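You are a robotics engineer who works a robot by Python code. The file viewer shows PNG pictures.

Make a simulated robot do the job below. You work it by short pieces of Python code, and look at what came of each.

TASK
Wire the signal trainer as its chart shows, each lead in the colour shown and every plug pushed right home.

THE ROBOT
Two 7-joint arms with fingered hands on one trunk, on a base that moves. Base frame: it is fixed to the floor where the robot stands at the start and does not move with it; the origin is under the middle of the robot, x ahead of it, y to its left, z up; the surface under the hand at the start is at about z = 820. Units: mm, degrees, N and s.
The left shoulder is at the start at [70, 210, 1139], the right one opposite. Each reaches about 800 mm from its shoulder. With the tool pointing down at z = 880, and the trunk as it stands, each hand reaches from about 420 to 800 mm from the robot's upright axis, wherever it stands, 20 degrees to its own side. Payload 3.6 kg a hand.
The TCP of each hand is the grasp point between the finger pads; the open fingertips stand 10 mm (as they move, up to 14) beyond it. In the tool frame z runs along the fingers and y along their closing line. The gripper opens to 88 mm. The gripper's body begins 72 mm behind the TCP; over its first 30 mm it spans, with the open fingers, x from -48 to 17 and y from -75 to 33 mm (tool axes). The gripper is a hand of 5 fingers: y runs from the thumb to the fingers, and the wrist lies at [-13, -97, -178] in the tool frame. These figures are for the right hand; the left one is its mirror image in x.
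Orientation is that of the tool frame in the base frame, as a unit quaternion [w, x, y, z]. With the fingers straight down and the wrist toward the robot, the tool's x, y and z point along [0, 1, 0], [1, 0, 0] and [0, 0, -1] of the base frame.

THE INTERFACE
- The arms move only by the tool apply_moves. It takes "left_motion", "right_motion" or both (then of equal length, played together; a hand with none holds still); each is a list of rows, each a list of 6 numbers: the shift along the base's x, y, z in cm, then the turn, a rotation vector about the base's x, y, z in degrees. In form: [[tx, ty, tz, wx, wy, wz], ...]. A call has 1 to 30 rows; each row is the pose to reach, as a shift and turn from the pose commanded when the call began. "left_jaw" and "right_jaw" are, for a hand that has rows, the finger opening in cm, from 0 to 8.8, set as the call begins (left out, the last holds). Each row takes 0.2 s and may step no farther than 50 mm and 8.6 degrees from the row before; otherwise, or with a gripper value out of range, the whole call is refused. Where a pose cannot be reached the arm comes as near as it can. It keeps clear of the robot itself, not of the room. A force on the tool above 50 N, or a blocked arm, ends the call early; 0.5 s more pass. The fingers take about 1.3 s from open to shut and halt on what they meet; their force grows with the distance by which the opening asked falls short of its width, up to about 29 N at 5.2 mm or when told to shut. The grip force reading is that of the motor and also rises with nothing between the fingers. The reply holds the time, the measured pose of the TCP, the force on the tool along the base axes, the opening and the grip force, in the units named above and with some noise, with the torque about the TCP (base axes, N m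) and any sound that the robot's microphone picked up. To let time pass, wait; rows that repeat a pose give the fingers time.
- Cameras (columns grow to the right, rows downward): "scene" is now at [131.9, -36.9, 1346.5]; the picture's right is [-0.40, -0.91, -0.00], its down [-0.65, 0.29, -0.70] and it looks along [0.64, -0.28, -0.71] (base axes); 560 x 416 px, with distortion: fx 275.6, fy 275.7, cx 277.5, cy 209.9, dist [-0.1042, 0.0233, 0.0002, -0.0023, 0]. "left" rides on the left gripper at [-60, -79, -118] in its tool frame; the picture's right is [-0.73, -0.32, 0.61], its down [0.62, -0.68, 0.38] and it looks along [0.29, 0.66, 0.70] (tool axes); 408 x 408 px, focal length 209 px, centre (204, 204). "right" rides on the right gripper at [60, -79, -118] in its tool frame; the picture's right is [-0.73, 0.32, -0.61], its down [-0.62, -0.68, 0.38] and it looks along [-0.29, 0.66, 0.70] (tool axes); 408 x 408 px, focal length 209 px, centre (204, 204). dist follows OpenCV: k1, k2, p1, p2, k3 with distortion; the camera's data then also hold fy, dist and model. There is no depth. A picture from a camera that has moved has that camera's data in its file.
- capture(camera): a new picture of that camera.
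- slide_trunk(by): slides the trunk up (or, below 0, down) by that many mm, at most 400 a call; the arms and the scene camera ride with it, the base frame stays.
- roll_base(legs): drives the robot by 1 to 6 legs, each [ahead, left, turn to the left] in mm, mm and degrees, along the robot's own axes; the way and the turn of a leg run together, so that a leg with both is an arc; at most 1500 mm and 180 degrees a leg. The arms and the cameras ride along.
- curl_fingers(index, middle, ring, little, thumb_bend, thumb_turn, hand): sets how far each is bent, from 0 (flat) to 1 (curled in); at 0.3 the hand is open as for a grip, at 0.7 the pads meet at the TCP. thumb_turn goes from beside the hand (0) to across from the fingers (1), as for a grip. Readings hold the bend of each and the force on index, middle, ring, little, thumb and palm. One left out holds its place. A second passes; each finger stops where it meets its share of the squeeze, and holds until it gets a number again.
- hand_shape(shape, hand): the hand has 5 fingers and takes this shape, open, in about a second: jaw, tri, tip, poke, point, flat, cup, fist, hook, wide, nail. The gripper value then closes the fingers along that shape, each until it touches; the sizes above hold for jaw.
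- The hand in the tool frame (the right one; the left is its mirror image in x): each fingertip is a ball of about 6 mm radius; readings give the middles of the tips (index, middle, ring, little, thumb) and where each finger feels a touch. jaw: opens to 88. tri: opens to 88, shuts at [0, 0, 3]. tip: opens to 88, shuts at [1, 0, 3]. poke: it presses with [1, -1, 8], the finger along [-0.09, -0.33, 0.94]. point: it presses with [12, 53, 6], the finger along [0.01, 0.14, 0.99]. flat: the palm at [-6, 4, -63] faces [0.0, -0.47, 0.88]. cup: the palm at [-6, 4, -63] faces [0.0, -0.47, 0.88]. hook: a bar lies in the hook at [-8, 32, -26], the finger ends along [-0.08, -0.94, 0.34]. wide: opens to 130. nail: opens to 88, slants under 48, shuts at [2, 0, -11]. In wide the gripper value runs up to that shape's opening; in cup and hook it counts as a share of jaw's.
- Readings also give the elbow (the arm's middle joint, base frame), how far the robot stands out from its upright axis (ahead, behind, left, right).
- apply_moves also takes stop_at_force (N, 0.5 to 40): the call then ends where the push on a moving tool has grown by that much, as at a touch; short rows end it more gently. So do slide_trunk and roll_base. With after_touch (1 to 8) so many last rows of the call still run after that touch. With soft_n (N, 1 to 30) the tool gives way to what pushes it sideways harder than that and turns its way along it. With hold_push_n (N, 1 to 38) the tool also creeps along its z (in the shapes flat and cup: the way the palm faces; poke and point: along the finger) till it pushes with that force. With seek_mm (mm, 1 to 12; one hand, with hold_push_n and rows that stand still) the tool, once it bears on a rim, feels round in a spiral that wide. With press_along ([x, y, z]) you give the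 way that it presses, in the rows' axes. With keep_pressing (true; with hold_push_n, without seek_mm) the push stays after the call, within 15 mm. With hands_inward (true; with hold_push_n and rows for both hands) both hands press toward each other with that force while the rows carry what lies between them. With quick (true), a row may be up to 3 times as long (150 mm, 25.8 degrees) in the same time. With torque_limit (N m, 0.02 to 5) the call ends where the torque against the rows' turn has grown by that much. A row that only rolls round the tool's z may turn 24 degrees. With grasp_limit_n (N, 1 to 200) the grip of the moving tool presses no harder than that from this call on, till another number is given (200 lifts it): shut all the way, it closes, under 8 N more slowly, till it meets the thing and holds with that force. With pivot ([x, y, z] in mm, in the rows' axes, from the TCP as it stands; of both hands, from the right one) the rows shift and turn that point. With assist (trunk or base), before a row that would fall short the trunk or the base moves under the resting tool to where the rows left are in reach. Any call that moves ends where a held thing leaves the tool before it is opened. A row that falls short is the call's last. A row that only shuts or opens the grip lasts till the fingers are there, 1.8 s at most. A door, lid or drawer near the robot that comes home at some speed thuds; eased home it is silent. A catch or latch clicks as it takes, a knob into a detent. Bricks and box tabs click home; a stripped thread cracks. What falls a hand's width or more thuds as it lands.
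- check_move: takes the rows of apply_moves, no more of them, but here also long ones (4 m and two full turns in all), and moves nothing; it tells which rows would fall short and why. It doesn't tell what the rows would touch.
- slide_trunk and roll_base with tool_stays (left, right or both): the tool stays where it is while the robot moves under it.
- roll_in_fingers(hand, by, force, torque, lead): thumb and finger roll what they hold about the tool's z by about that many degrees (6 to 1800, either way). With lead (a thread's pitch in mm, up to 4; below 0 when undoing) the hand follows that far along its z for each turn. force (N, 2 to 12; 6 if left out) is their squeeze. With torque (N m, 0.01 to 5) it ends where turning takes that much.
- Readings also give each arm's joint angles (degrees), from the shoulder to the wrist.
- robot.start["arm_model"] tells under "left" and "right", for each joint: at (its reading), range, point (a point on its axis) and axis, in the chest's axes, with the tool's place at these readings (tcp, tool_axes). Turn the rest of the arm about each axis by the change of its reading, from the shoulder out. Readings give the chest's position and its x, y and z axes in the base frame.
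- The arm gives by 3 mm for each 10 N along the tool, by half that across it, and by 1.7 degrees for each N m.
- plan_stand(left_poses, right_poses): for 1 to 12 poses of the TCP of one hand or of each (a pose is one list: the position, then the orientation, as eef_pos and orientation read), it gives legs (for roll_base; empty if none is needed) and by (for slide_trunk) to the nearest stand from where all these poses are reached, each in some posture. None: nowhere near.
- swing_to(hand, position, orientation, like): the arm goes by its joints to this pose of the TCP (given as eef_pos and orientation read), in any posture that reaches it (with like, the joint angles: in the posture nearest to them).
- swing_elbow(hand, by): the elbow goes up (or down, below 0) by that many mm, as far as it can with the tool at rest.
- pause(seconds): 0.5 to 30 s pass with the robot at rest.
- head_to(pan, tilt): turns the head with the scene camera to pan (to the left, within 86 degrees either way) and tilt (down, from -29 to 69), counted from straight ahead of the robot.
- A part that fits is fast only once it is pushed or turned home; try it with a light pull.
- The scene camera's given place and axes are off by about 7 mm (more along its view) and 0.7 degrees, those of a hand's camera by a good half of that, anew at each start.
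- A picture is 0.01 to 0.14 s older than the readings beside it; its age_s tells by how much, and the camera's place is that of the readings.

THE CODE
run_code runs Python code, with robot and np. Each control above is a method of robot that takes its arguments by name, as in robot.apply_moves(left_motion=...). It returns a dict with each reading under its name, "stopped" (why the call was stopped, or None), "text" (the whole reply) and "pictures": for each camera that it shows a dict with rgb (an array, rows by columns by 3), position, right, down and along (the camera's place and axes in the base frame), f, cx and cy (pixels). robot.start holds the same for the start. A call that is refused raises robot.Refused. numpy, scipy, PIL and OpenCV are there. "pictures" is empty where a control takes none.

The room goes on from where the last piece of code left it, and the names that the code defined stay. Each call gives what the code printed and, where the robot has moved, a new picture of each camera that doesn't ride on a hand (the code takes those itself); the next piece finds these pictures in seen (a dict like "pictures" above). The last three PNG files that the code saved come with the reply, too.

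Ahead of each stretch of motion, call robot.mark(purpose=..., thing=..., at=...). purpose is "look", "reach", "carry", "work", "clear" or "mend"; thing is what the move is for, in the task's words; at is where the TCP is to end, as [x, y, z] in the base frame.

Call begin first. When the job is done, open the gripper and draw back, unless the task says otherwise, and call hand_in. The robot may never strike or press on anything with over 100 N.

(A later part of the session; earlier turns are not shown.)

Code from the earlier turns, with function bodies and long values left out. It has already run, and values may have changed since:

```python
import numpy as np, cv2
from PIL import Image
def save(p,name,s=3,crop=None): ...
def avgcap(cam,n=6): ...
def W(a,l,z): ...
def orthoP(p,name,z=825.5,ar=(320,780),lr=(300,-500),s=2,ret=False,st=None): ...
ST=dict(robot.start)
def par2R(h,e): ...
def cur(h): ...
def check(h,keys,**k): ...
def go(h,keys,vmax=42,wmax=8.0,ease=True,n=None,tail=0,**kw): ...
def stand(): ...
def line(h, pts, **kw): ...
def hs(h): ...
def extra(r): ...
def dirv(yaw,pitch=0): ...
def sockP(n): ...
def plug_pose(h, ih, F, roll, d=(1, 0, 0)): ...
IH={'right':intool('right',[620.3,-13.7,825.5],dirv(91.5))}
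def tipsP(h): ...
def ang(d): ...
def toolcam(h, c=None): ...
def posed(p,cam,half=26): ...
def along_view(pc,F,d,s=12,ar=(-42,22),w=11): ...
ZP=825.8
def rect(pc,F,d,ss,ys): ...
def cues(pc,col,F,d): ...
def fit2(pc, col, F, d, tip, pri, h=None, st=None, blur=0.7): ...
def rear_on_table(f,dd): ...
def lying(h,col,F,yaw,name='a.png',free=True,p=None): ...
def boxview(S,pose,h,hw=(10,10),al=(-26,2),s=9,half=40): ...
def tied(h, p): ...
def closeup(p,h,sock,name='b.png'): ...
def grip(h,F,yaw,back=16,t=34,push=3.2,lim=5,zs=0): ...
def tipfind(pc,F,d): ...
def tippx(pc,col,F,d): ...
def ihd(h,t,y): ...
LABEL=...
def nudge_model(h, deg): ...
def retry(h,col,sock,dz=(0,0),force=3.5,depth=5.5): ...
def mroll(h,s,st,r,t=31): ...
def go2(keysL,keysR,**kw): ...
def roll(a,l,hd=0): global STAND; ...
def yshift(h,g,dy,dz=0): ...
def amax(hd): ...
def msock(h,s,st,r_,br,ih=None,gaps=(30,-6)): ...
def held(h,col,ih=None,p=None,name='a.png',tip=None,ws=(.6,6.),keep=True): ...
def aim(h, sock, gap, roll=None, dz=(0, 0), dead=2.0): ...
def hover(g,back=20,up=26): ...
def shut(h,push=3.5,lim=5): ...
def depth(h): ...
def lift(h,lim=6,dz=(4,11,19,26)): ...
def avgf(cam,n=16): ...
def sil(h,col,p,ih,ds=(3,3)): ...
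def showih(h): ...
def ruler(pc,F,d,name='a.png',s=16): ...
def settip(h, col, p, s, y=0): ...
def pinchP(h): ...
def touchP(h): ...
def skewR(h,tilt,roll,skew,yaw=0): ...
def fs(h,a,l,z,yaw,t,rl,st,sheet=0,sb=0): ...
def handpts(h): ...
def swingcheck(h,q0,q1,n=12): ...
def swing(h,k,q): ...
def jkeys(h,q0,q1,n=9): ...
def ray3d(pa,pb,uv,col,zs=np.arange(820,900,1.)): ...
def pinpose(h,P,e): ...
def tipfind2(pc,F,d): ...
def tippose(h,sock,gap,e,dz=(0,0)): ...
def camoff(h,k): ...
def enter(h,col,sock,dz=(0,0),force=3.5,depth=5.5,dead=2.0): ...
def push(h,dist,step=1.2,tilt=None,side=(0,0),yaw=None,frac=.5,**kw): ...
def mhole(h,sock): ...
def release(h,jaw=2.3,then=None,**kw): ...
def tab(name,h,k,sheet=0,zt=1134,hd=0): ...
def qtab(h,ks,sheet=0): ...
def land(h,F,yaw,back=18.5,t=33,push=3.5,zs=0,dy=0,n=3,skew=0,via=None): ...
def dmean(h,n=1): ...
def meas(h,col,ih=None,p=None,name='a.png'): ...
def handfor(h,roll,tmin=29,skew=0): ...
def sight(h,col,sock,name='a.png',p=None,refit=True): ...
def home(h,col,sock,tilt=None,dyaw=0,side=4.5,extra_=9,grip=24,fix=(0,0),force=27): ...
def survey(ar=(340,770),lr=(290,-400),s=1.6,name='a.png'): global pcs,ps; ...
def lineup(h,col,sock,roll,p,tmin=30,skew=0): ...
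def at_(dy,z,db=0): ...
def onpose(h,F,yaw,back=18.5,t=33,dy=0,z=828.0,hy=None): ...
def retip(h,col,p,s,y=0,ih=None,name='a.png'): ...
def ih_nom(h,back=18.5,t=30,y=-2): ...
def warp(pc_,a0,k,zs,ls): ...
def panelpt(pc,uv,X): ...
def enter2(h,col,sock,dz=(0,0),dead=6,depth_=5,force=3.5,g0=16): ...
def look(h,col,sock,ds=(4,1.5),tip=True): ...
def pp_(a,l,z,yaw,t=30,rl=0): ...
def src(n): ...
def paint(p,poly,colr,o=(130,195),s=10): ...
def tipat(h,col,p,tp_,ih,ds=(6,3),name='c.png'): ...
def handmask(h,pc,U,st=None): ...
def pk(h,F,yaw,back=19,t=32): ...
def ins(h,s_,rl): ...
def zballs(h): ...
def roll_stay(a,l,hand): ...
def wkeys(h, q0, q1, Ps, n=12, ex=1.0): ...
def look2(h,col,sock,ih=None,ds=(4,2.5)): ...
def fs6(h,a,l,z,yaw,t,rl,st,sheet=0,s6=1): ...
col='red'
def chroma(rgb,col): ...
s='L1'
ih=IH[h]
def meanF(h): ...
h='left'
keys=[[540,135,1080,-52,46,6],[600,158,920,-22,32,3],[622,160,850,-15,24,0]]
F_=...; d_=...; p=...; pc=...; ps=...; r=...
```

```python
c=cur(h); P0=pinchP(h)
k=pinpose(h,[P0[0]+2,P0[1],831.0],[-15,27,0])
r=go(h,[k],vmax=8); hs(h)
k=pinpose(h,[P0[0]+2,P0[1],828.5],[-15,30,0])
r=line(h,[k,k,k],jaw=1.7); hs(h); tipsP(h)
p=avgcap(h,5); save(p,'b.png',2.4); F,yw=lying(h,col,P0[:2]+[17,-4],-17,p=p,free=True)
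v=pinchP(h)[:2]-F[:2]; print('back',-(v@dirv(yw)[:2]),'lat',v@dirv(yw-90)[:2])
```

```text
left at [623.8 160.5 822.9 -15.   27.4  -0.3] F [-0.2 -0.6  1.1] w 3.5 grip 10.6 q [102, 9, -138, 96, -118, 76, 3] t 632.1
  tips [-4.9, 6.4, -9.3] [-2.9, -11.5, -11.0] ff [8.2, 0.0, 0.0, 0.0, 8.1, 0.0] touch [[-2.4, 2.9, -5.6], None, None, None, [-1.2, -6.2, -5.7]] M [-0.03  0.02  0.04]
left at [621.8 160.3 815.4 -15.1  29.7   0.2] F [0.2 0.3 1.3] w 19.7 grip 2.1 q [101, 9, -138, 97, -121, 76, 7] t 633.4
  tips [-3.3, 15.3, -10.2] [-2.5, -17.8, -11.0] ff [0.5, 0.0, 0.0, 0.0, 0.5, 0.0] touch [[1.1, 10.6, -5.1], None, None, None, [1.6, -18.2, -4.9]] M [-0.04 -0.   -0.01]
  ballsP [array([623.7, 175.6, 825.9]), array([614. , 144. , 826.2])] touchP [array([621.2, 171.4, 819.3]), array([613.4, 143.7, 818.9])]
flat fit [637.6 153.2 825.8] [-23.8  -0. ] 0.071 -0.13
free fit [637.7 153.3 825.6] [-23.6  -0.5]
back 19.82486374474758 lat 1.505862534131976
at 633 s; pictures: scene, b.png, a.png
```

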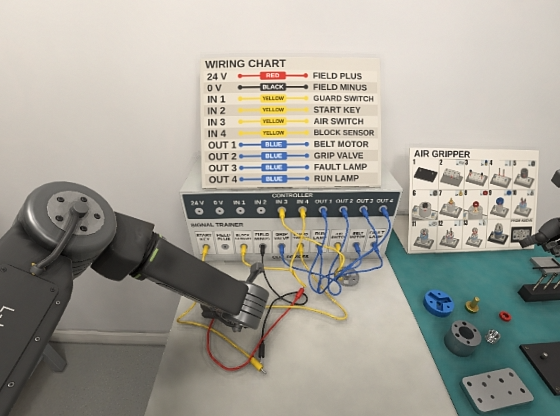

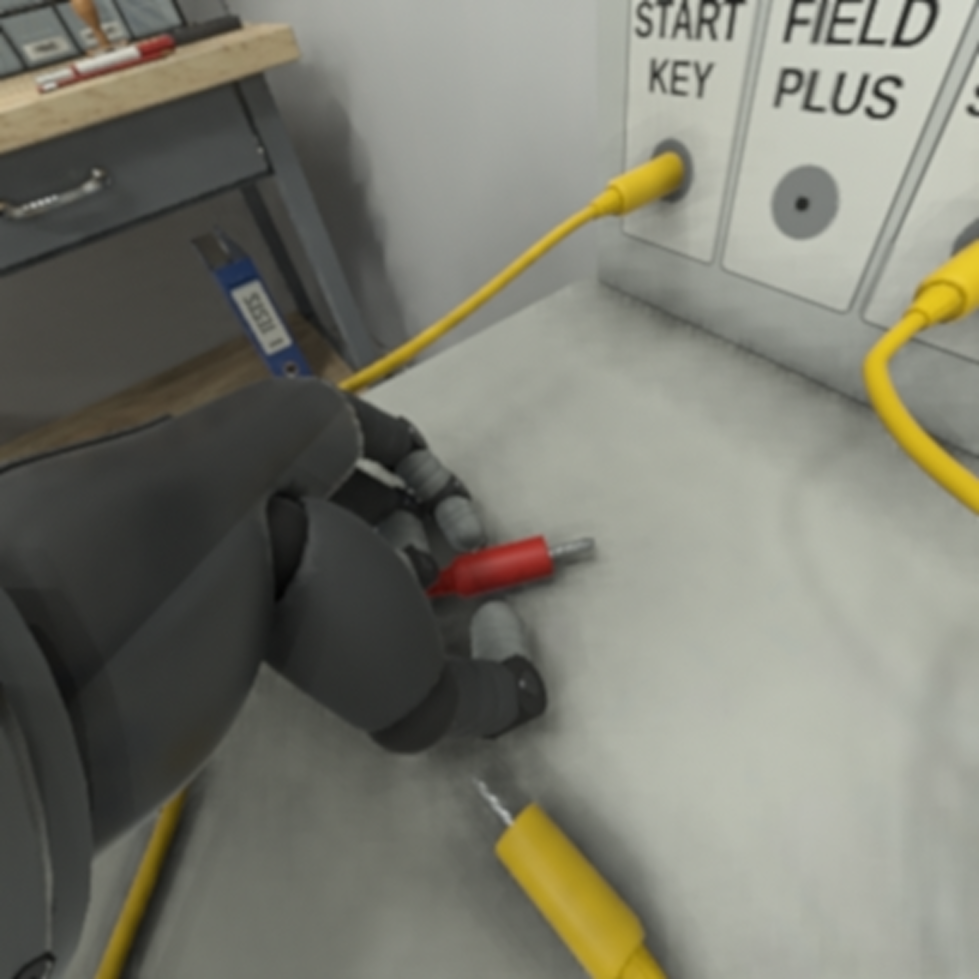

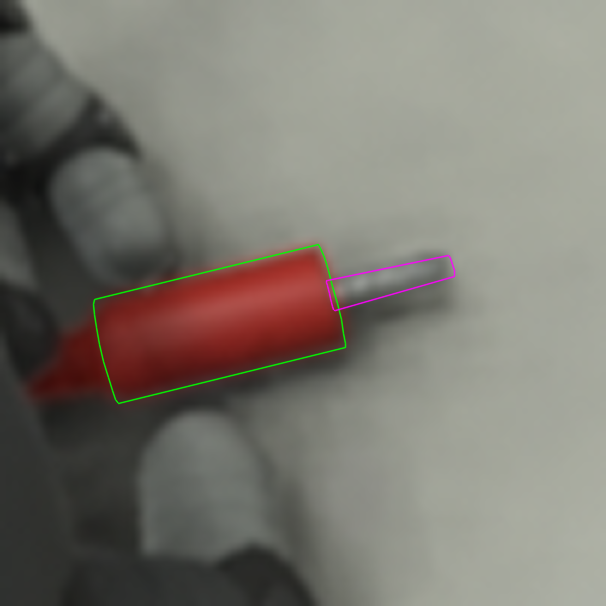

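```python
g=onpose(h,F,yw,back=19.8,t=32,z=827.0,hy=yw+1.5); c=cur(h)
r=line(h,[c+(g-c)*.5+[0,0,1.5,0,0,0],g+[0,0,1,0,0,0],g,g]); tipsP(h)
shut(h); robot.mark(purpose='carry',thing='red plug to FIELD PLUS',at=list(W(*(sockP(s)-[45,0,0])))); lift(h,lim=6,dz=(4,11,18))
ih=ih_nom(h,19.5,32,-2); p=avgcap(h,5); pc,F_,d_=sil(h,col,p,ih,ds=(4,2)); showih(h); ruler(pc,F_,d_,'a.png')
if depth(h) is not None and depth(h)<1.6:
    ih=IH[h]; pre0=plug_pose(h,ih,sockP(s)-[42,0,-2],14); print(pre0.round(1))
    keys=[[650,168,858,-8,32,8],pre0]; qtab(h,keys); r=check(h,keys,vmax=25)
    if 'every row' in r['text']:
        r=go(h,keys,jaw=0,grasp_limit_n=20,vmax=25); hs(h); p=look2(h,col,s,ih)
```

```text
left at [624.5 163.  816.5 -22.4  31.9   0.8] F [-0.1  0.5 -0.2] w 17.2 grip 0.1 q [101, 14, -139, 102, -131, 73, 6] t 634.4
  ballsP [array([627.4, 178.5, 826.5]), array([614.8, 150.6, 826.8])] touchP []
left at [624.9 162.9 815.5 -22.4  31.9   0.8] F [-0.4 -0.3  2.8] w 7.2 grip 5.2 q [101, 14, -139, 102, -131, 73, 6] t 636.6
  tips [-3.2, 6.6, -10.8] [-1.7, -12.1, -12.2] ff [6.5, 0.0, 0.1, 0.0, 6.0, 0.0] touch [[-2.2, 4.6, -10.7], None, None, None, [-1.7, -8.1, -10.8]] M [-0.02  0.03  0.03]
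  ballsP [array([624.7, 170.3, 826.3]), array([615.7, 153.8, 826.9])] touchP [array([623.2, 168.7, 825.7]), array([617.9, 157.2, 825.7])]
left at [623.6 163.2 832.7 -22.3  32.    0.9] F [-0.1  0.5 -0.6] w 6.4 grip 3.2 q [103, 14, -138, 104, -130, 73, 5] t 637.7
  tips [-2.6, 8.2, -9.7] [-1.7, -12.1, -12.2] ff [3.3, 0.0, 0.0, 0.0, 3.4, 0.1] touch [[-3.8, 3.9, -10.0], None, None, None, [-2.7, -8.5, -10.1]] M [0.01 0.   0.02]
  shallow by 0.2
in tool [-19.8  -3.2   1. ] tilt 32.3 yaw -4.2 back 21.4 axis-pinch [0.3 0.3 0.6] th 9.4
[694.  173.  866.1   4.3  31.3  13.9]
[650 168 858  -8  32   8] 10 [ 107.   12. -137.   95. -113.   70.    6.]
[694. 173. 866.   4.  31.  14.] 11 [ 105.    9. -136.   79. -100.   68.    2.]
6 rows: every row is in reach
left fingertips at the last pose, as now bent (base frame): [[716.0, -10.0, 874.0], [688.0, -9.0, 901.0], [673.0, -7.0, 899.0], [662.0, -7.0, 898.0], [710.0, -28.0, 879.0]]
left at [695.9 171.4 865.2   4.1  31.8  13.7] F [ 1.  -1.   0.9] w 4.4 grip 9.3 q [100, 14, -127, 80, -108, 75, 2] t 639.5
  tips [-5.0, 7.2, -9.8] [-2.9, -12.2, -11.1] ff [8.7, 0.1, 0.0, 0.0, 8.1, 0.0] touch [[-4.5, 4.1, -8.9], None, None, None, [-3.6, -7.7, -8.0]] M [-0.    0.01  0.02]
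in tool [-20.4  -4.    1.2] tilt 31.7 yaw -5.1 back 20.2 axis-pinch [0.6 0.3 1.1] th 8.7
sockets ['L1'] off [ 1.7 -1.1  0.4] dir [-0.8  1.3]
   tip-socket [-27.3  -1.5   1.6]  face-socket [-41.2  -1.3   1.2] camera off panel 67
pinch-axis [-61.4  -1.    2.1] depth 1.6
at 640 s; pictures: scene, a.png, c.png, b.png
```

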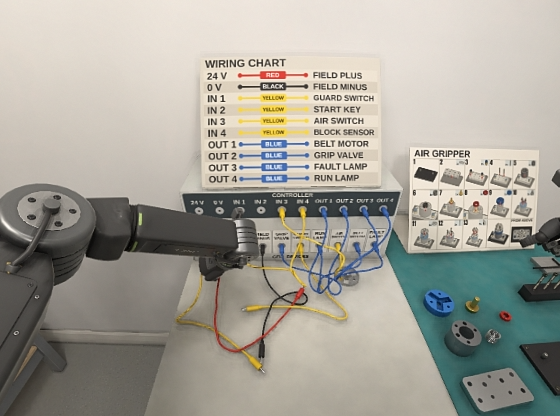

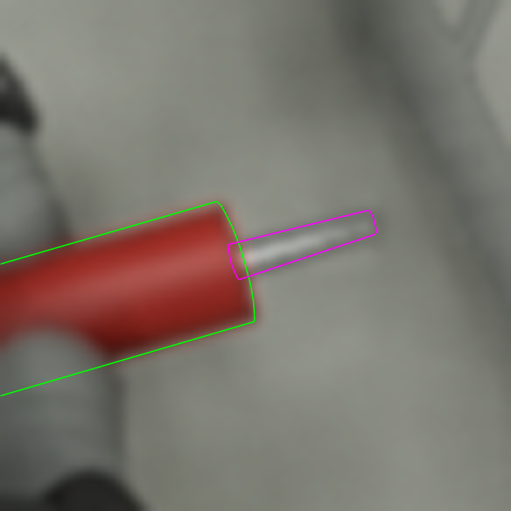

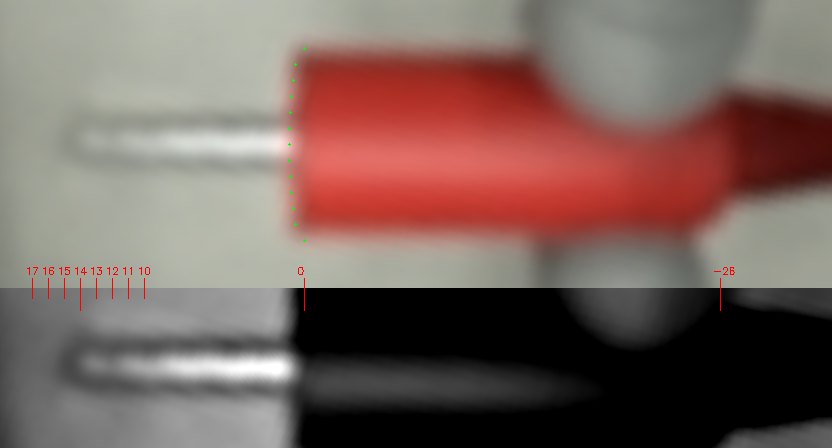

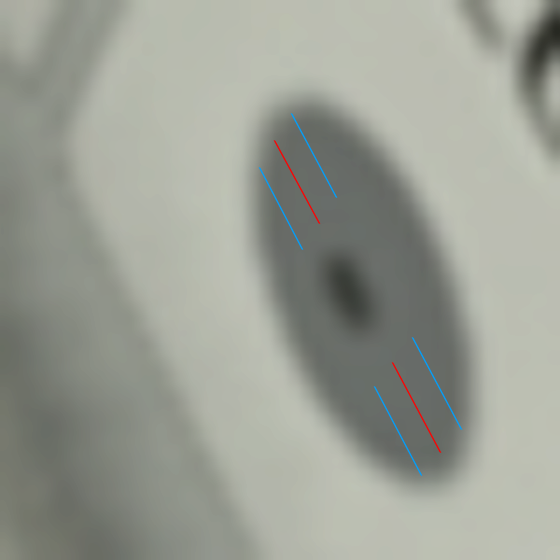

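```python
settip(h,col,p,14.8,-.1)
e=handfor(h,14,30,0); k=tippose(h,s,20,e); print(k.round(1),ang(par2R(h,e)@IH[h][1]),'camera off %.0f'%camoff(h,tippose(h,s,10,e)))
r=go(h,[k],vmax=9); hs(h); p=look2(h,col,s,ds=(4,1.5)); 
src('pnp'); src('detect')
```

```text
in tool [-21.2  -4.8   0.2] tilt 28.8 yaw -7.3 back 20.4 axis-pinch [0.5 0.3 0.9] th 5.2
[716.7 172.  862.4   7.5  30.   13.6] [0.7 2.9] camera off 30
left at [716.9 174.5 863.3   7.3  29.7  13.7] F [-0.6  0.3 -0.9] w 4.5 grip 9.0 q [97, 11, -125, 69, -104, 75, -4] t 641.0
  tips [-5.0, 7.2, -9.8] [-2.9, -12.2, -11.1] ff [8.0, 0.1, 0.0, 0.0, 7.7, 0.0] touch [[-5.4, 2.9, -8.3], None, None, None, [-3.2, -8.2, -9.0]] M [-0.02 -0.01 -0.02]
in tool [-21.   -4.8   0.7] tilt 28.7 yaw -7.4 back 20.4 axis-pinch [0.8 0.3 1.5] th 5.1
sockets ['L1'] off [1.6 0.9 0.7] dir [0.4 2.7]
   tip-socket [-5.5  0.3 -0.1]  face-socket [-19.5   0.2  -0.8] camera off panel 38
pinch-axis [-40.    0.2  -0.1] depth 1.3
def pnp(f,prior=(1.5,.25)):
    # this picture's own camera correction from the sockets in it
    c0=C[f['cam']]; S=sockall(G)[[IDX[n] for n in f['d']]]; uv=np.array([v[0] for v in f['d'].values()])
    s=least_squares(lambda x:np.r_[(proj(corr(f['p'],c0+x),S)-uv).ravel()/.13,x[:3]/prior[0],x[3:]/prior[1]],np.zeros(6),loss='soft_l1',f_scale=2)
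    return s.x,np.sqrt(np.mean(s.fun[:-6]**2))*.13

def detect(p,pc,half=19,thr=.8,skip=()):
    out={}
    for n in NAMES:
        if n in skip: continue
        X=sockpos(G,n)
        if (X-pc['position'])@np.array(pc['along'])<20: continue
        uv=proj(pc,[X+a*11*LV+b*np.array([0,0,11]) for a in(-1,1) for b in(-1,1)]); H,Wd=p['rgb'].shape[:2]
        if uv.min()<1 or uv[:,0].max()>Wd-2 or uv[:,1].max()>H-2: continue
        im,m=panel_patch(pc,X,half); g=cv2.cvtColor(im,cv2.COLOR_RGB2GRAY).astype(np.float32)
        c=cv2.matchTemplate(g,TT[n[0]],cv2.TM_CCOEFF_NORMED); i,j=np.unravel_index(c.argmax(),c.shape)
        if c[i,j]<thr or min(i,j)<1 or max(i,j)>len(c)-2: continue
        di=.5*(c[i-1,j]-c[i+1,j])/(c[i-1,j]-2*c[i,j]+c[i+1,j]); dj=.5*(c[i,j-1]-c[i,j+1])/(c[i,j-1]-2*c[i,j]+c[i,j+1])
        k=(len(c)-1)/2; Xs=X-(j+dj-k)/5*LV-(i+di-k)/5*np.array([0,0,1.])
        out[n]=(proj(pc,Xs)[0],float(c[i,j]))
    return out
at 641 s; pictures: scene, a.png, c.png, b.png
```

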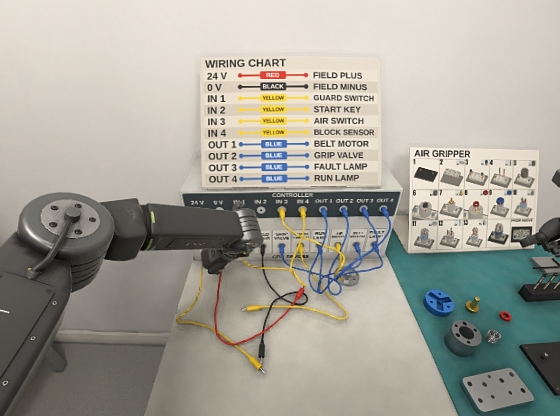

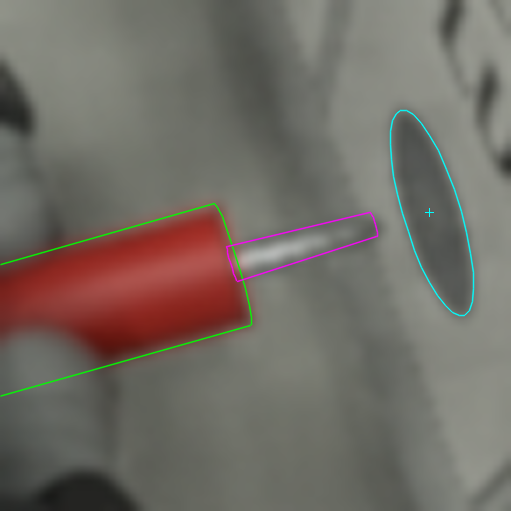

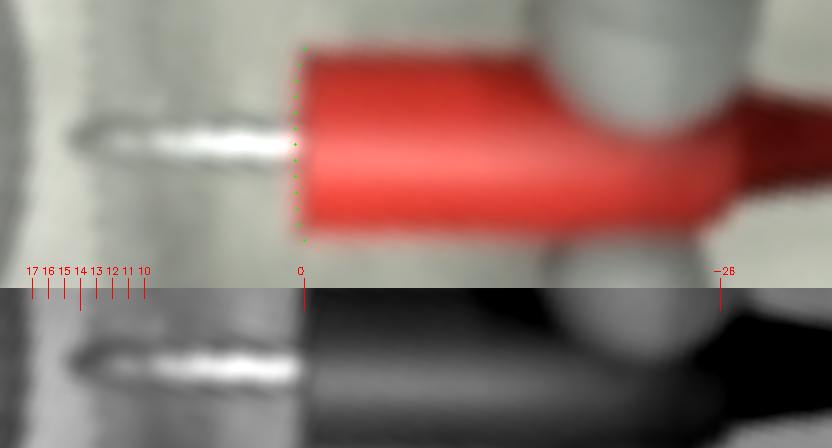

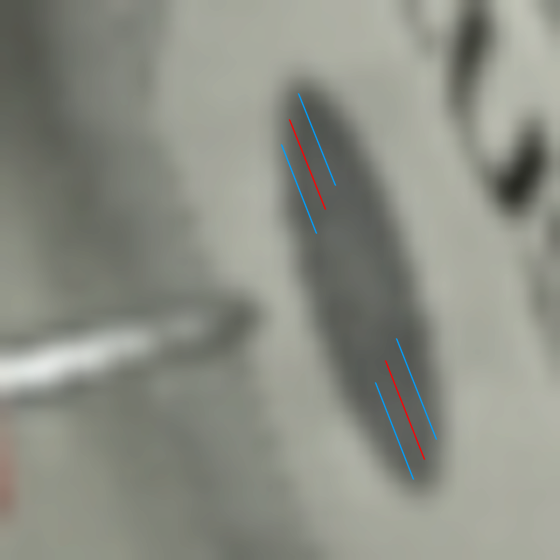

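```python
robot.mark(purpose='work',thing='red plug into '+LABEL[s],at=list(W(*aim(h,s,0)[:3])))
p=enter2(h,col,s,(0,0),dead=4,g0=16.5)
```

```text
STOPPED: stopped in row 10 (left hand): the force on the tool changed by as much as was asked; the commanded pose now lies on the row's line, as far along as the tool got
left at [724.2 172.9 863.6   7.3  29.9  13.6] F [-1.4 -3.3  0.7] w 4.3 grip 20.3 q [96, 10, -125, 66, -104, 75, -7] t 643.9
  tips [-3.4, 6.6, -10.0] [-3.5, -11.7, -11.1] ff [16.1, 0.0, 0.0, 0.0, 18.5, 0.0] touch [[-2.2, 3.0, -8.7], None, None, None, [-5.2, -9.1, -8.4]] M [ 0.03 -0.03 -0.05]
  > stopped in row 10 (left hand): the force on the tool changed by as much as was asked; the commanded pose now lies on the row's line, as far along as the tool got
in tool [-20.7  -3.7   0.8] tilt 28.3 yaw -4.1 back 20.6 axis-pinch [0.9 0.3 1.7] th 6.3
sockets ['L1'] off [-0.8  0.7  0.1] dir [3.6 2.5]
   tip-socket [3.8 0.6 0.3]  face-socket [-10.2  -0.3  -0.3] camera off panel 29
pinch-axis [-30.8  -1.4   0.7] depth 1.6
at 644 s; pictures: scene, a.png, b.png
```

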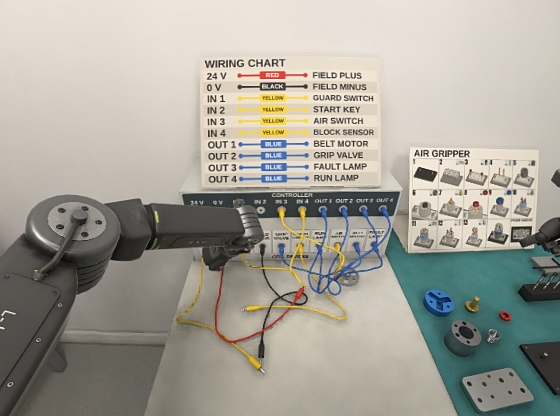

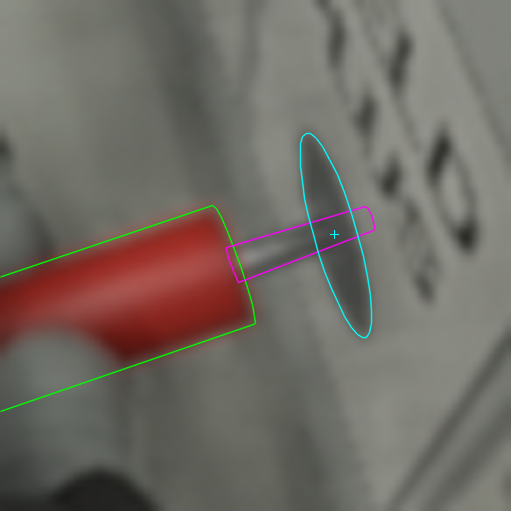

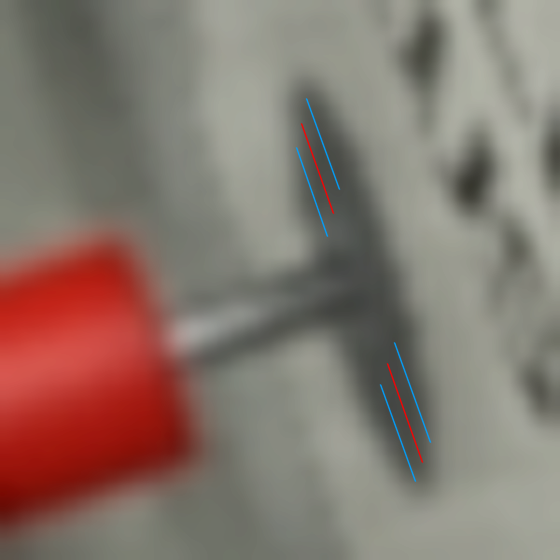

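```python
print(mhole(h,s))
ok=home(h,col,s,tilt=32,dyaw=-4,fix=(1.3,.5),side=4); print(ok)
```

```text
[-5.  1. 42.]
left at [739.9 170.3 866.    3.7  31.9  13.9] F [-16.2   4.1   1.2] w 5.2 grip 24.1 q [96, 9, -125, 63, -106, 72, -10] t 646.8
  tips [-3.5, 7.7, -9.7] [-1.2, -9.6, -12.8] ff [25.6, 0.0, 0.0, 0.0, 20.7, 0.0] touch [[-2.0, 5.3, -7.8], None, None, None, [-1.7, -6.3, -10.5]] M [-0.06 -0.08  0.08]
  > heard: snap
M at hole [-33.  66. -36.]
moved in hand [ 2.6  1.7 -2.3] 0.1 deg sockets [] off [-0.8  0.7  0.1] dir [0.5 4.3]
   tip-socket [15.6 -2.2  3.9]  face-socket [ 1.7 -2.3  2.9] camera off panel 21
pinch-axis [-16.9  -2.5   2.7] 2.0
True
at 647 s; pictures: scene, a.png, b.png
```

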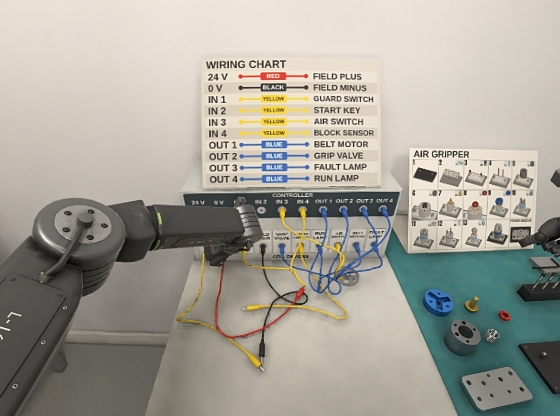

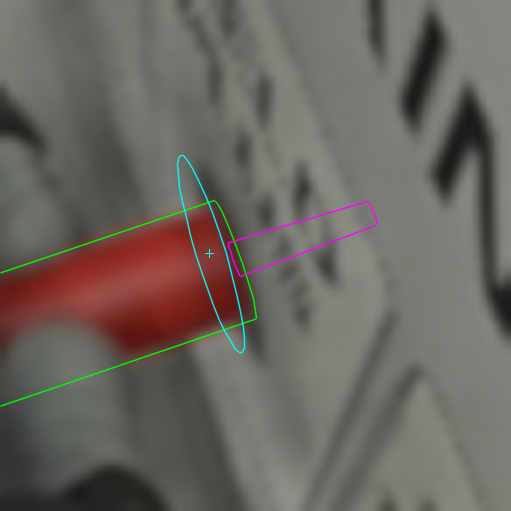

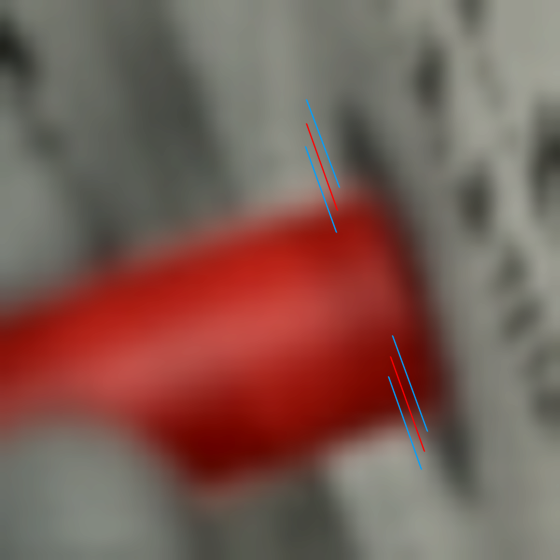

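```python
ps=avgcap('scene',20); pcs=posed(ps,'S'); orthoP(pcs,'a.png',ZP,(420,720),(280,-170),2.5,st=20)
Image.fromarray(cv2.resize(ps['rgb'][245:335,230:350],None,fx=9,fy=9,interpolation=cv2.INTER_CUBIC)).save('b.png')
```

```text
at 647 s; pictures: a.png, b.png
```

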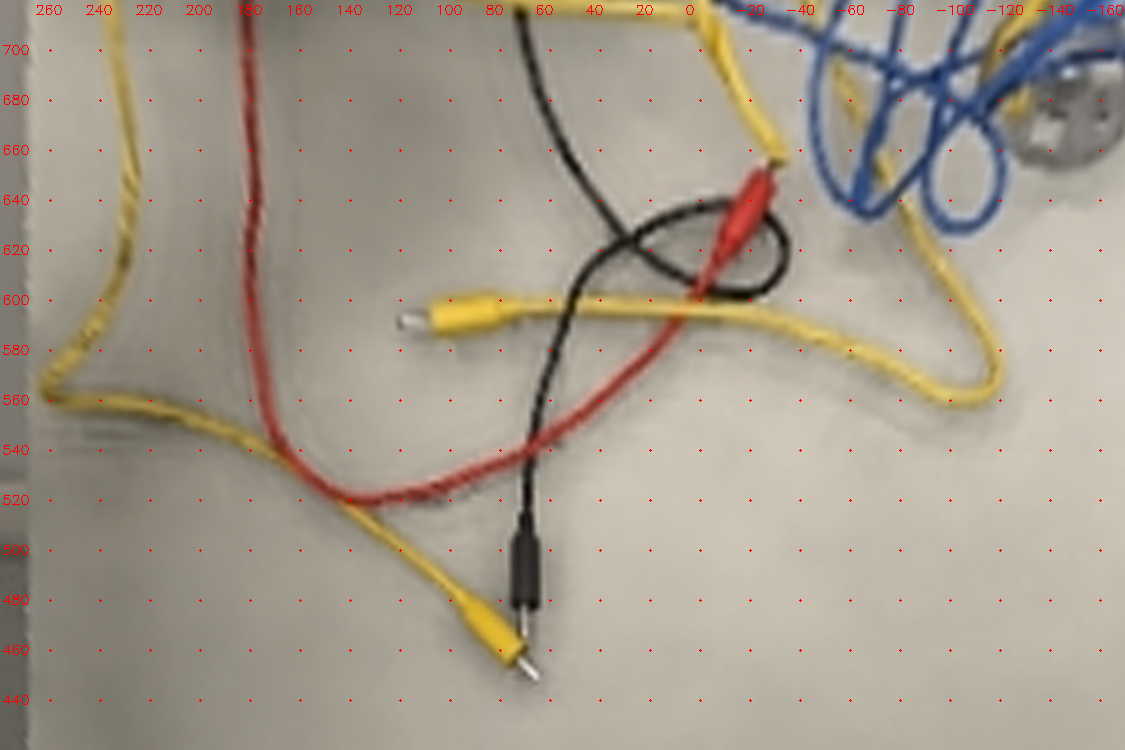

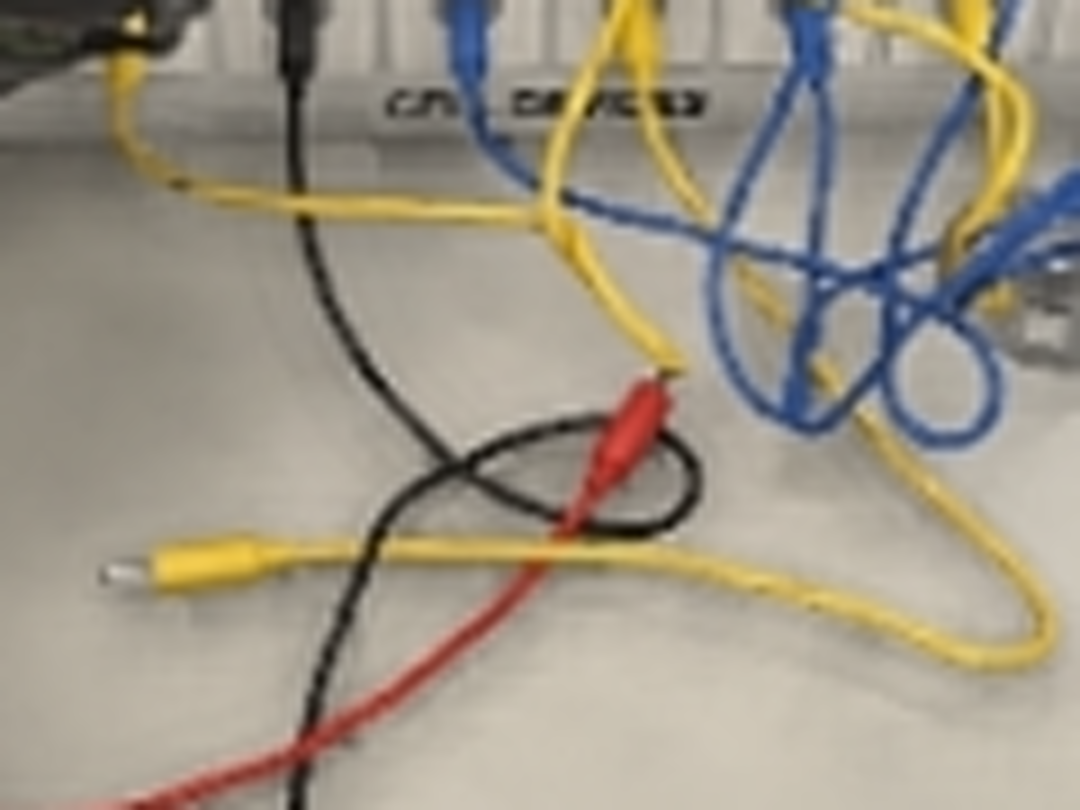

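```python
h='left'; col='black'; s='U1'
F,yw=np.array([477,70.,ZP]),-180
g,hv=pk(h,F,yw,back=20.5,t=30)
k0=np.array([625,175,960,5,31,14.]); m0,q0=fs6(h,*k0,stand(),0,1); print(m0,q0.round())
for s6 in (1,-1):
    m1,q1=fs6(h,*(hv+[0,0,25,0,0,0]),stand(),1,s6); mg_,qg=fs6(h,*g,stand(),1,s6); print(s6,m1,q1.round(),mg_,qg.round())
m1,q1=fs6(h,*(hv+[0,0,25,0,0,0]),stand(),1,1); swingcheck(h,q0,q1,n=10)
qtab(h,ins(h,'U1',14),0)
```

```text
9.23913279060659 [ 125.   12. -138.  101.  -90.   71.    8.]
1 21.264801606329385 [  97.   22. -122.   77.  -23.   60.  124.] 25.78246162716897 [  87.   23. -119.   77.  -31.   55.  124.]
-1 17.482300488901757 [  90.   25. -110.   77.  144.  -64.  -48.] 22.821210291201965 [  82.   25. -111.   77.  140.  -58.  -51.]
0.00 [626. 175. 962.] [ 5. 31. 14.] min z 950 (4) max a 645
0.11 [616. 170. 942.] [23. 28. 24.] min z 925 (4) max a 646
0.22 [604. 165. 924.] [44. 21. 31.] min z 907 (4) max a 639
0.33 [590. 158. 907.] [67. 13. 33.] min z 896 (4) max a 625
0.44 [574. 150. 893.] [90.  5. 30.] min z 885 (0) max a 615
0.56 [557. 138. 883.] [-250.    2.   24.] min z 873 (0) max a 625
0.67 [541. 123. 876.] [-231.    3.   16.] min z 867 (0) max a 635
0.78 [527. 106. 875.] [-214.    8.    8.] min z 865 (0) max a 644
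0.89 [518.  88. 878.] [-197.   18.    3.] min z 869 (0) max a 652
1.00 [515.  69. 886.] [-180.   30.    0.] min z 877 (0) max a 659
[696. 172. 978.   2.  31.  14.] 10 [ 120.    9. -137.   82.  -87.   69.   -9.]
[744. 172. 978.   2.  31.  14.] 10 [ 114.    6. -137.   65.  -84.   69.  -20.]
at 647 s; pictures: none, as the robot has not moved
```

```python
r=release(h,jaw=2.0,then=[[675,180,925,4,31,14],k0])
robot.mark(purpose='reach',thing='black lead, free plug',at=list(W(*g[:3])))
k1=hv+[0,0,18,0,0,0]; m1,q1=fs6(h,*k1,stand(),1,1)
r=swing(h,k1,q1)
MASKIDX=True; BK=[112,68]
p=avgcap(h,5); save(p,'b.png',2.4); F,yw=lying(h,col,F,yw,p=p,free=False); survey(ar=(420,720),lr=(280,-170),s=2.4,name='c.png')
```

```text
left at [737.2 171.5 866.2   3.5  31.8  13.7] F [1.2 1.  1.2] w 4.5 grip 11.4 q [96, 10, -125, 65, -106, 72, -8] t 648.1
left at [624.5 175.4 959.1   5.2  31.3  14. ] F [ 0.3 -0.3  0.1] w 21.0 grip 0.0 q [122, 15, -135, 102, -94, 74, 10] t 651.6
left at [ 513.8   68.6  878.6 -180.    30.1    0.3] F [ 0.3 -0.6 -0.4] w 21.0 grip 0.0 q [96, 23, -122, 79, -25, 59, 125] t 653.8
flat fit [478.6  70.6 825.8] [179.  -0.] 0.124 0.56
at 654 s; pictures: scene, b.png, a.png, c.png
```

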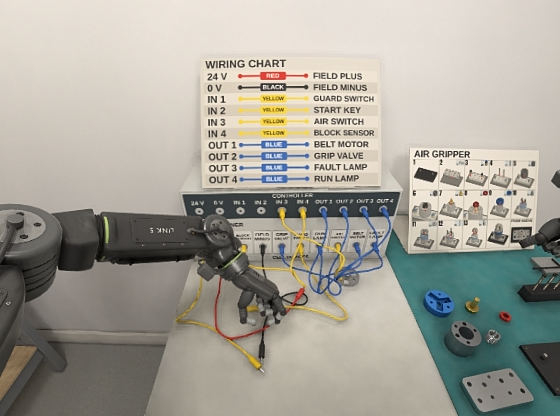

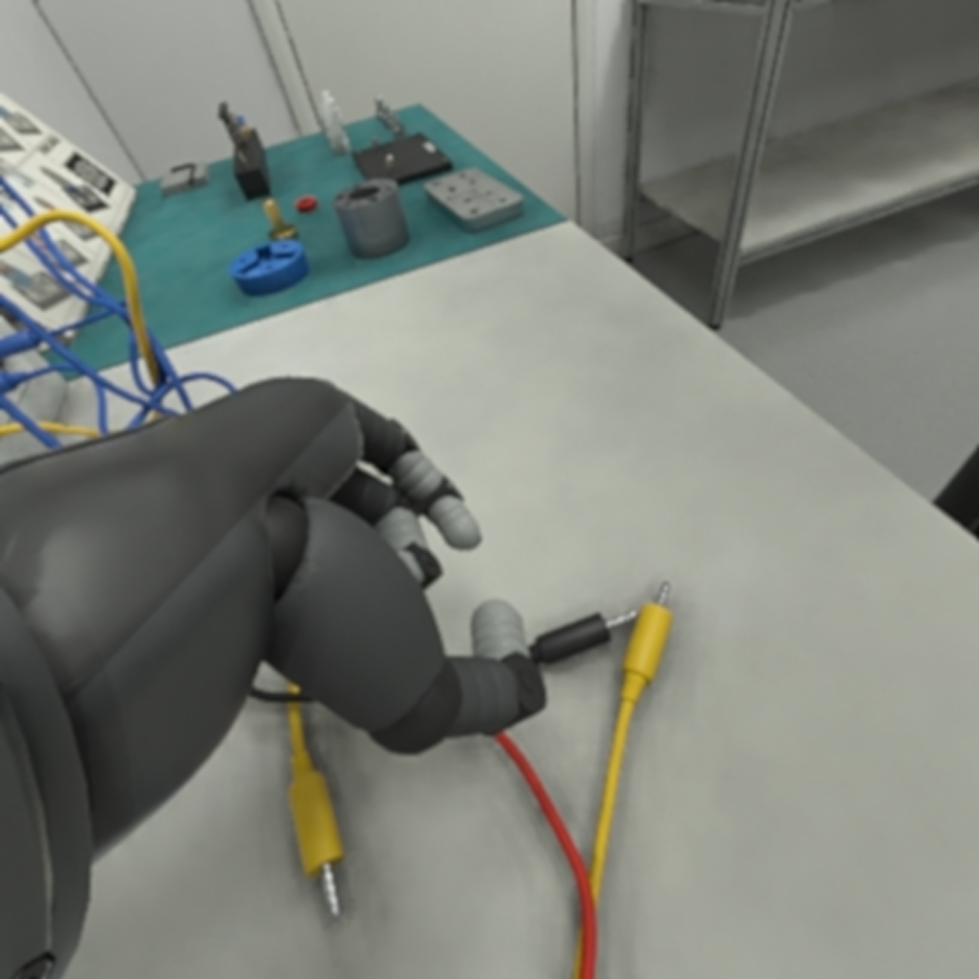

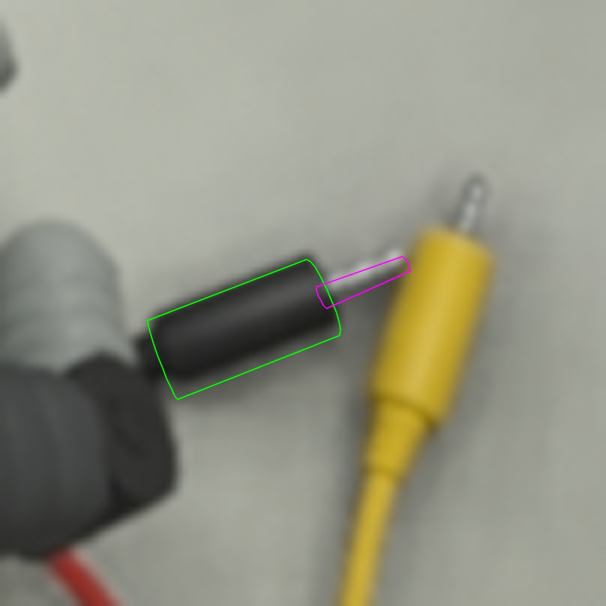

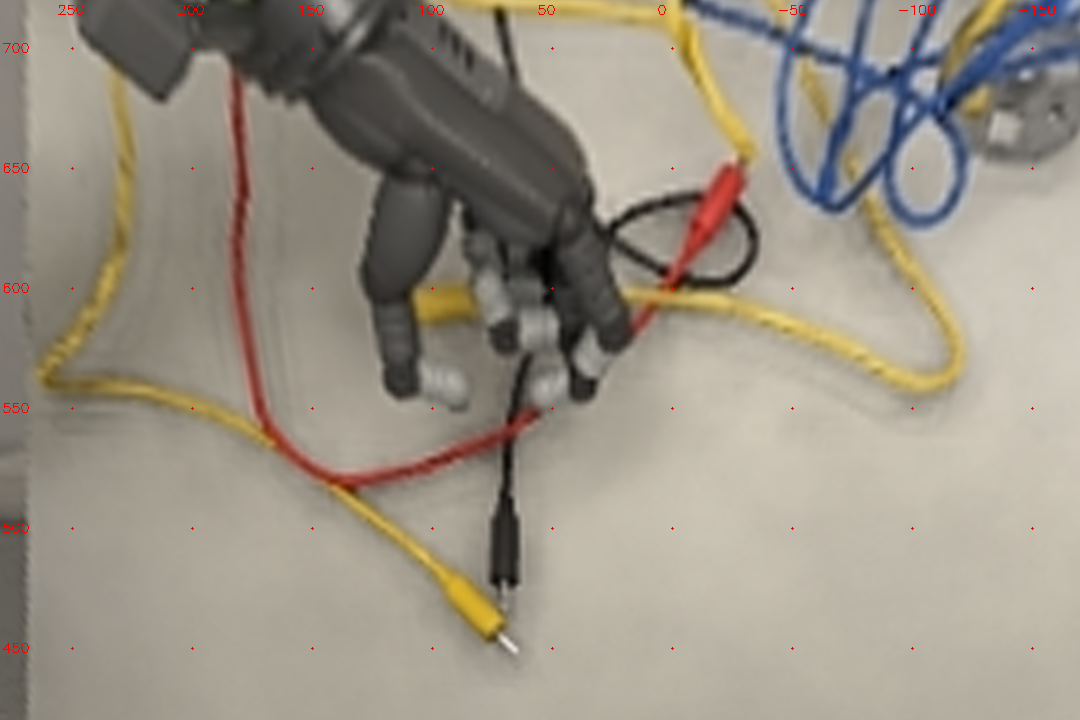

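```python
F=F+np.array([0,-.9,0]); yw=yw-360 if yw>0 else yw
zb=land(h,F,yw,back=21,t=30.5,skew=0); print(zb)
if zb<829.0:
    shut(h); robot.mark(purpose='carry',thing='black plug to 0 V',at=list(W(*(sockP(s)-[45,0,0])))); lift(h,lim=6,dz=(4,11,18))
    BK=[120,68]; ih=ih_nom(h,20,31,-2); p=avgcap(h,5); pc,F_,d_=sil(h,col,p,ih,ds=(4,2)); showih(h); ruler(pc,F_,d_,'a.png'); save(p,'b.png',2.4)
else:
    p=avgcap(h,5); save(p,'b.png',2.4)
```

```text
left at [ 496.2   66.5  817.9 -181.    30.5   -1.3] F [ 0.3 -0.6  0.7] w 21.0 grip 0.0 q [88, 22, -122, 77, -26, 55, 119] t 656.0
left at [ 497.    67.   816.6 -181.    30.3   -1.3] F [0.1 1.7 6.3] w 20.7 grip 0.0 q [88, 22, -122, 77, -26, 55, 119] t 657.3
  tips [-2.5, 15.4, -10.0] [-1.9, -16.4, -11.9] ff [0.3, 0.0, 0.0, 0.0, 4.2, 0.0] touch [[2.6, 11.9, -4.9], None, None, None, [1.0, -19.6, -4.5]] M [ 0.05 -0.06 -0.01]
  ballsP [array([499.6,  51.8, 826.8]), array([501.6,  83.6, 827.5])] touchP [array([501.5,  55.1, 819.8]), array([500.4,  86.6, 819.5])]
827.4671859976532
left at [ 495.6   66.9  815.8 -181.    30.3   -1.3] F [-0.1 -0.4  1.6] w 7.9 grip 3.3 q [88, 22, -122, 77, -26, 55, 119] t 658.7
  tips [-3.1, 8.0, -10.3] [-3.2, -12.3, -11.6] ff [3.7, 0.0, 0.0, 0.0, 4.7, 0.1] touch [[-2.9, 4.2, -11.1], None, None, None, [-1.5, -9.0, -10.9]] M [-0.   -0.07 -0.05]
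  ballsP [array([498. ,  59.1, 826.4]), array([498.9,  79.4, 827.2])] touchP [array([498.7,  62.9, 826.9]), array([500. ,  76.1, 825.8])]
left at [ 495.4   66.8  833.2 -181.    30.3   -1.4] F [-0.1 -0.  -0.5] w 7.0 grip 3.7 q [90, 23, -122, 79, -26, 55, 121] t 659.9
  tips [-2.9, 8.1, -10.5] [-1.9, -13.2, -12.2] ff [2.8, 0.0, 0.0, 0.0, 2.9, 0.0] touch [[-3.4, 2.8, -9.8], None, None, None, [-2.0, -8.1, -12.4]] M [ 0.   -0.04 -0.04]
  shallow by 0.1
in tool [-19.2  -2.3   0.6] tilt 30.7 yaw -0.0 back 20.5 axis-pinch [0.9 0.3 1.5] th 9.8
at 660 s; pictures: scene, a.png, b.png
```

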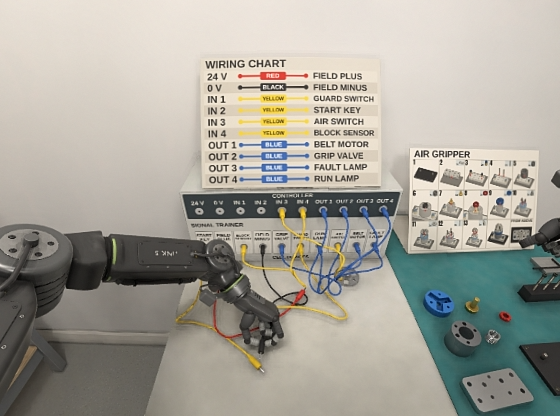

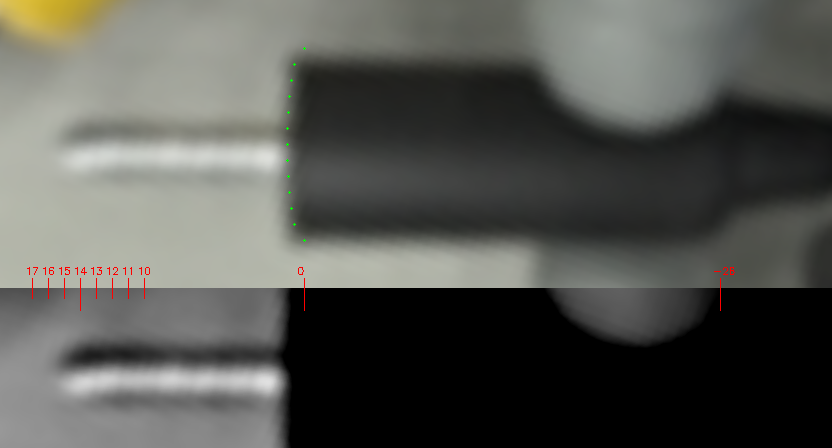

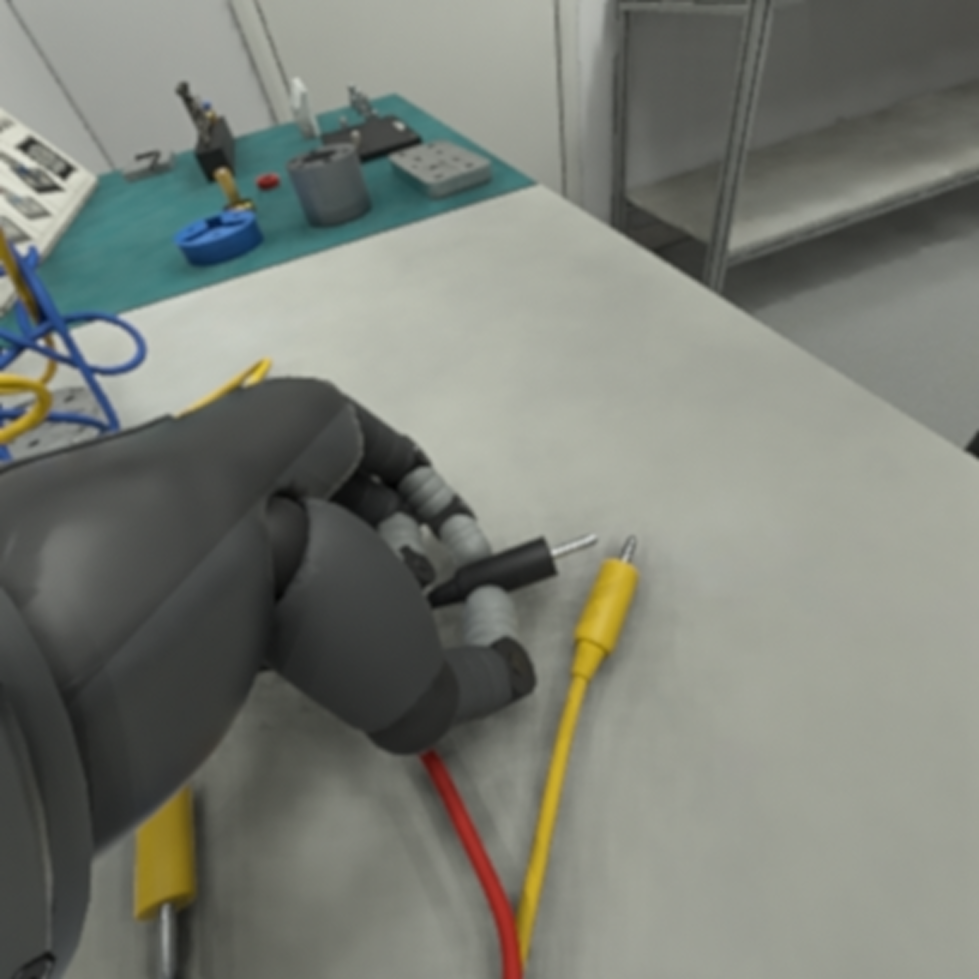

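```python
settip(h,col,p,15.0,.5); ih=IH[h]
pre0=plug_pose(h,ih_nom(h,20.5,29,-2),sockP(s)-[42,0,-2],14); pre0[3]-=360; print(pre0.round(1))
kend=np.array([605,195,985,-352,31,14.]); m,q1=fs6(h,*(kend+[0,0,0,360,0,0]),stand(),0,1); print(m,q1.round())
K,Qs=wkeys(h,ST['left_joint angles'],q1,[[485,95,880],[490,170,905],[535,215,945]],n=12)
for k,q in zip(K,Qs): print(k.round(),q.round())
kk=list(K[1:])+[pre0]; r=check(h,kk,vmax=32)
```

```text
in tool [-20.1  -2.9  -0.5] tilt 25.3 yaw -1.8 back 20.6 axis-pinch [1.  0.3 2.1] th 4.6
[ 694.3  173.4  979.7 -357.9   28.5   13.9]
7.808671838736672 [ 131.   15. -139.  107.  -87.   71.   10.]
[ 495.   67.  833. -181.   30.   -1.] [  90.   23. -122.   79.  -26.   55.  121.]
[ 490.   72.  852. -198.   19.   -0.] [  97.   21. -123.   85.  -32.   57.  111.]
[ 486.   84.  869. -215.   10.    4.] [ 103.   21. -125.   90.  -37.   58.  101.]
[ 485.   98.  882. -231.    4.   10.] [ 108.   20. -126.   96.  -43.   60.   91.]
[ 486.  126.  891. -245.    1.   15.] [ 112.   23. -128.  101.  -48.   61.   81.]
[ 489.  157.  899. -257.   -1.   19.] [ 115.   27. -130.  107.  -54.   63.   71.]
[ 494.  180.  910. -270.   -0.   24.] [ 119.   30. -131.  111.  -59.   64.   61.]
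[ 509.  201.  925. -283.    2.   29.] [ 123.   32. -133.  113.  -65.   66.   50.]
[ 530.  214.  941. -299.    8.   32.] [ 126.   32. -135.  113.  -71.   67.   40.]
[ 551.  214.  956. -319.   17.   30.] [ 128.   28. -136.  113.  -76.   68.   30.]
[ 577.  209.  970. -337.   25.   24.] [ 130.   22. -138.  111.  -82.   70.   20.]
[ 605.  195.  985. -352.   31.   14.] [ 131.   15. -139.  107.  -87.   71.   10.]
27 rows: every row is in reach
left fingertips at the last pose, as now bent (base frame): [[716.0, -10.0, 987.0], [690.0, -8.0, 1015.0], [675.0, -7.0, 1014.0], [664.0, -5.0, 1014.0], [709.0, -29.0, 994.0]]
at 660 s; pictures: scene
```

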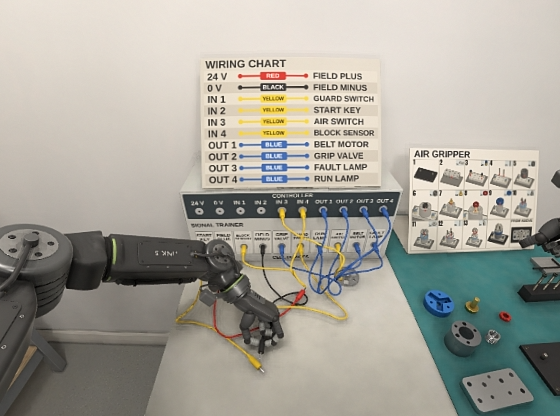

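```python
r=go(h,kk,jaw=0,grasp_limit_n=26,vmax=34); hs(h); extra(r); print(depth(h))
p=look2(h,col,s,ih,ds=(5,5)); save(p,'b.png',2.4); survey(ar=(420,720),lr=(280,-170),s=2.4,name='a.png')
```

```text
left at [694.3 172.9 980.5   1.9  28.4  14. ] F [ 0.  -0.1  0.1] w 4.1 grip 11.9 q [119, 12, -134, 82, -88, 72, -11] t 666.0
  tips [-2.8, 7.1, -10.7] [-4.5, -11.1, -12.2] ff [16.7, 0.0, 0.1, 0.1, 16.5, 0.0] touch [[-3.0, 3.4, -9.6], None, None, None, [-4.8, -6.7, -12.4]] M [ 0.    0.   -0.03]
0.2
in tool [-22.6  -0.7  -2.6] tilt 22.0 yaw 2.7 back 20.9 axis-pinch [0.4 0.3 1. ] th 4.7
sockets ['U0', 'U1', 'U2'] off [-0.2 -0.3  1.6] dir [6.1 5.5]
   tip-socket [-26.7   4.3   3.9]  face-socket [-40.5   2.8   2.5] camera off panel 60
pinch-axis [-61.3   0.6   1.6] depth 0.2
at 667 s; pictures: scene, c.png, b.png, a.png
```

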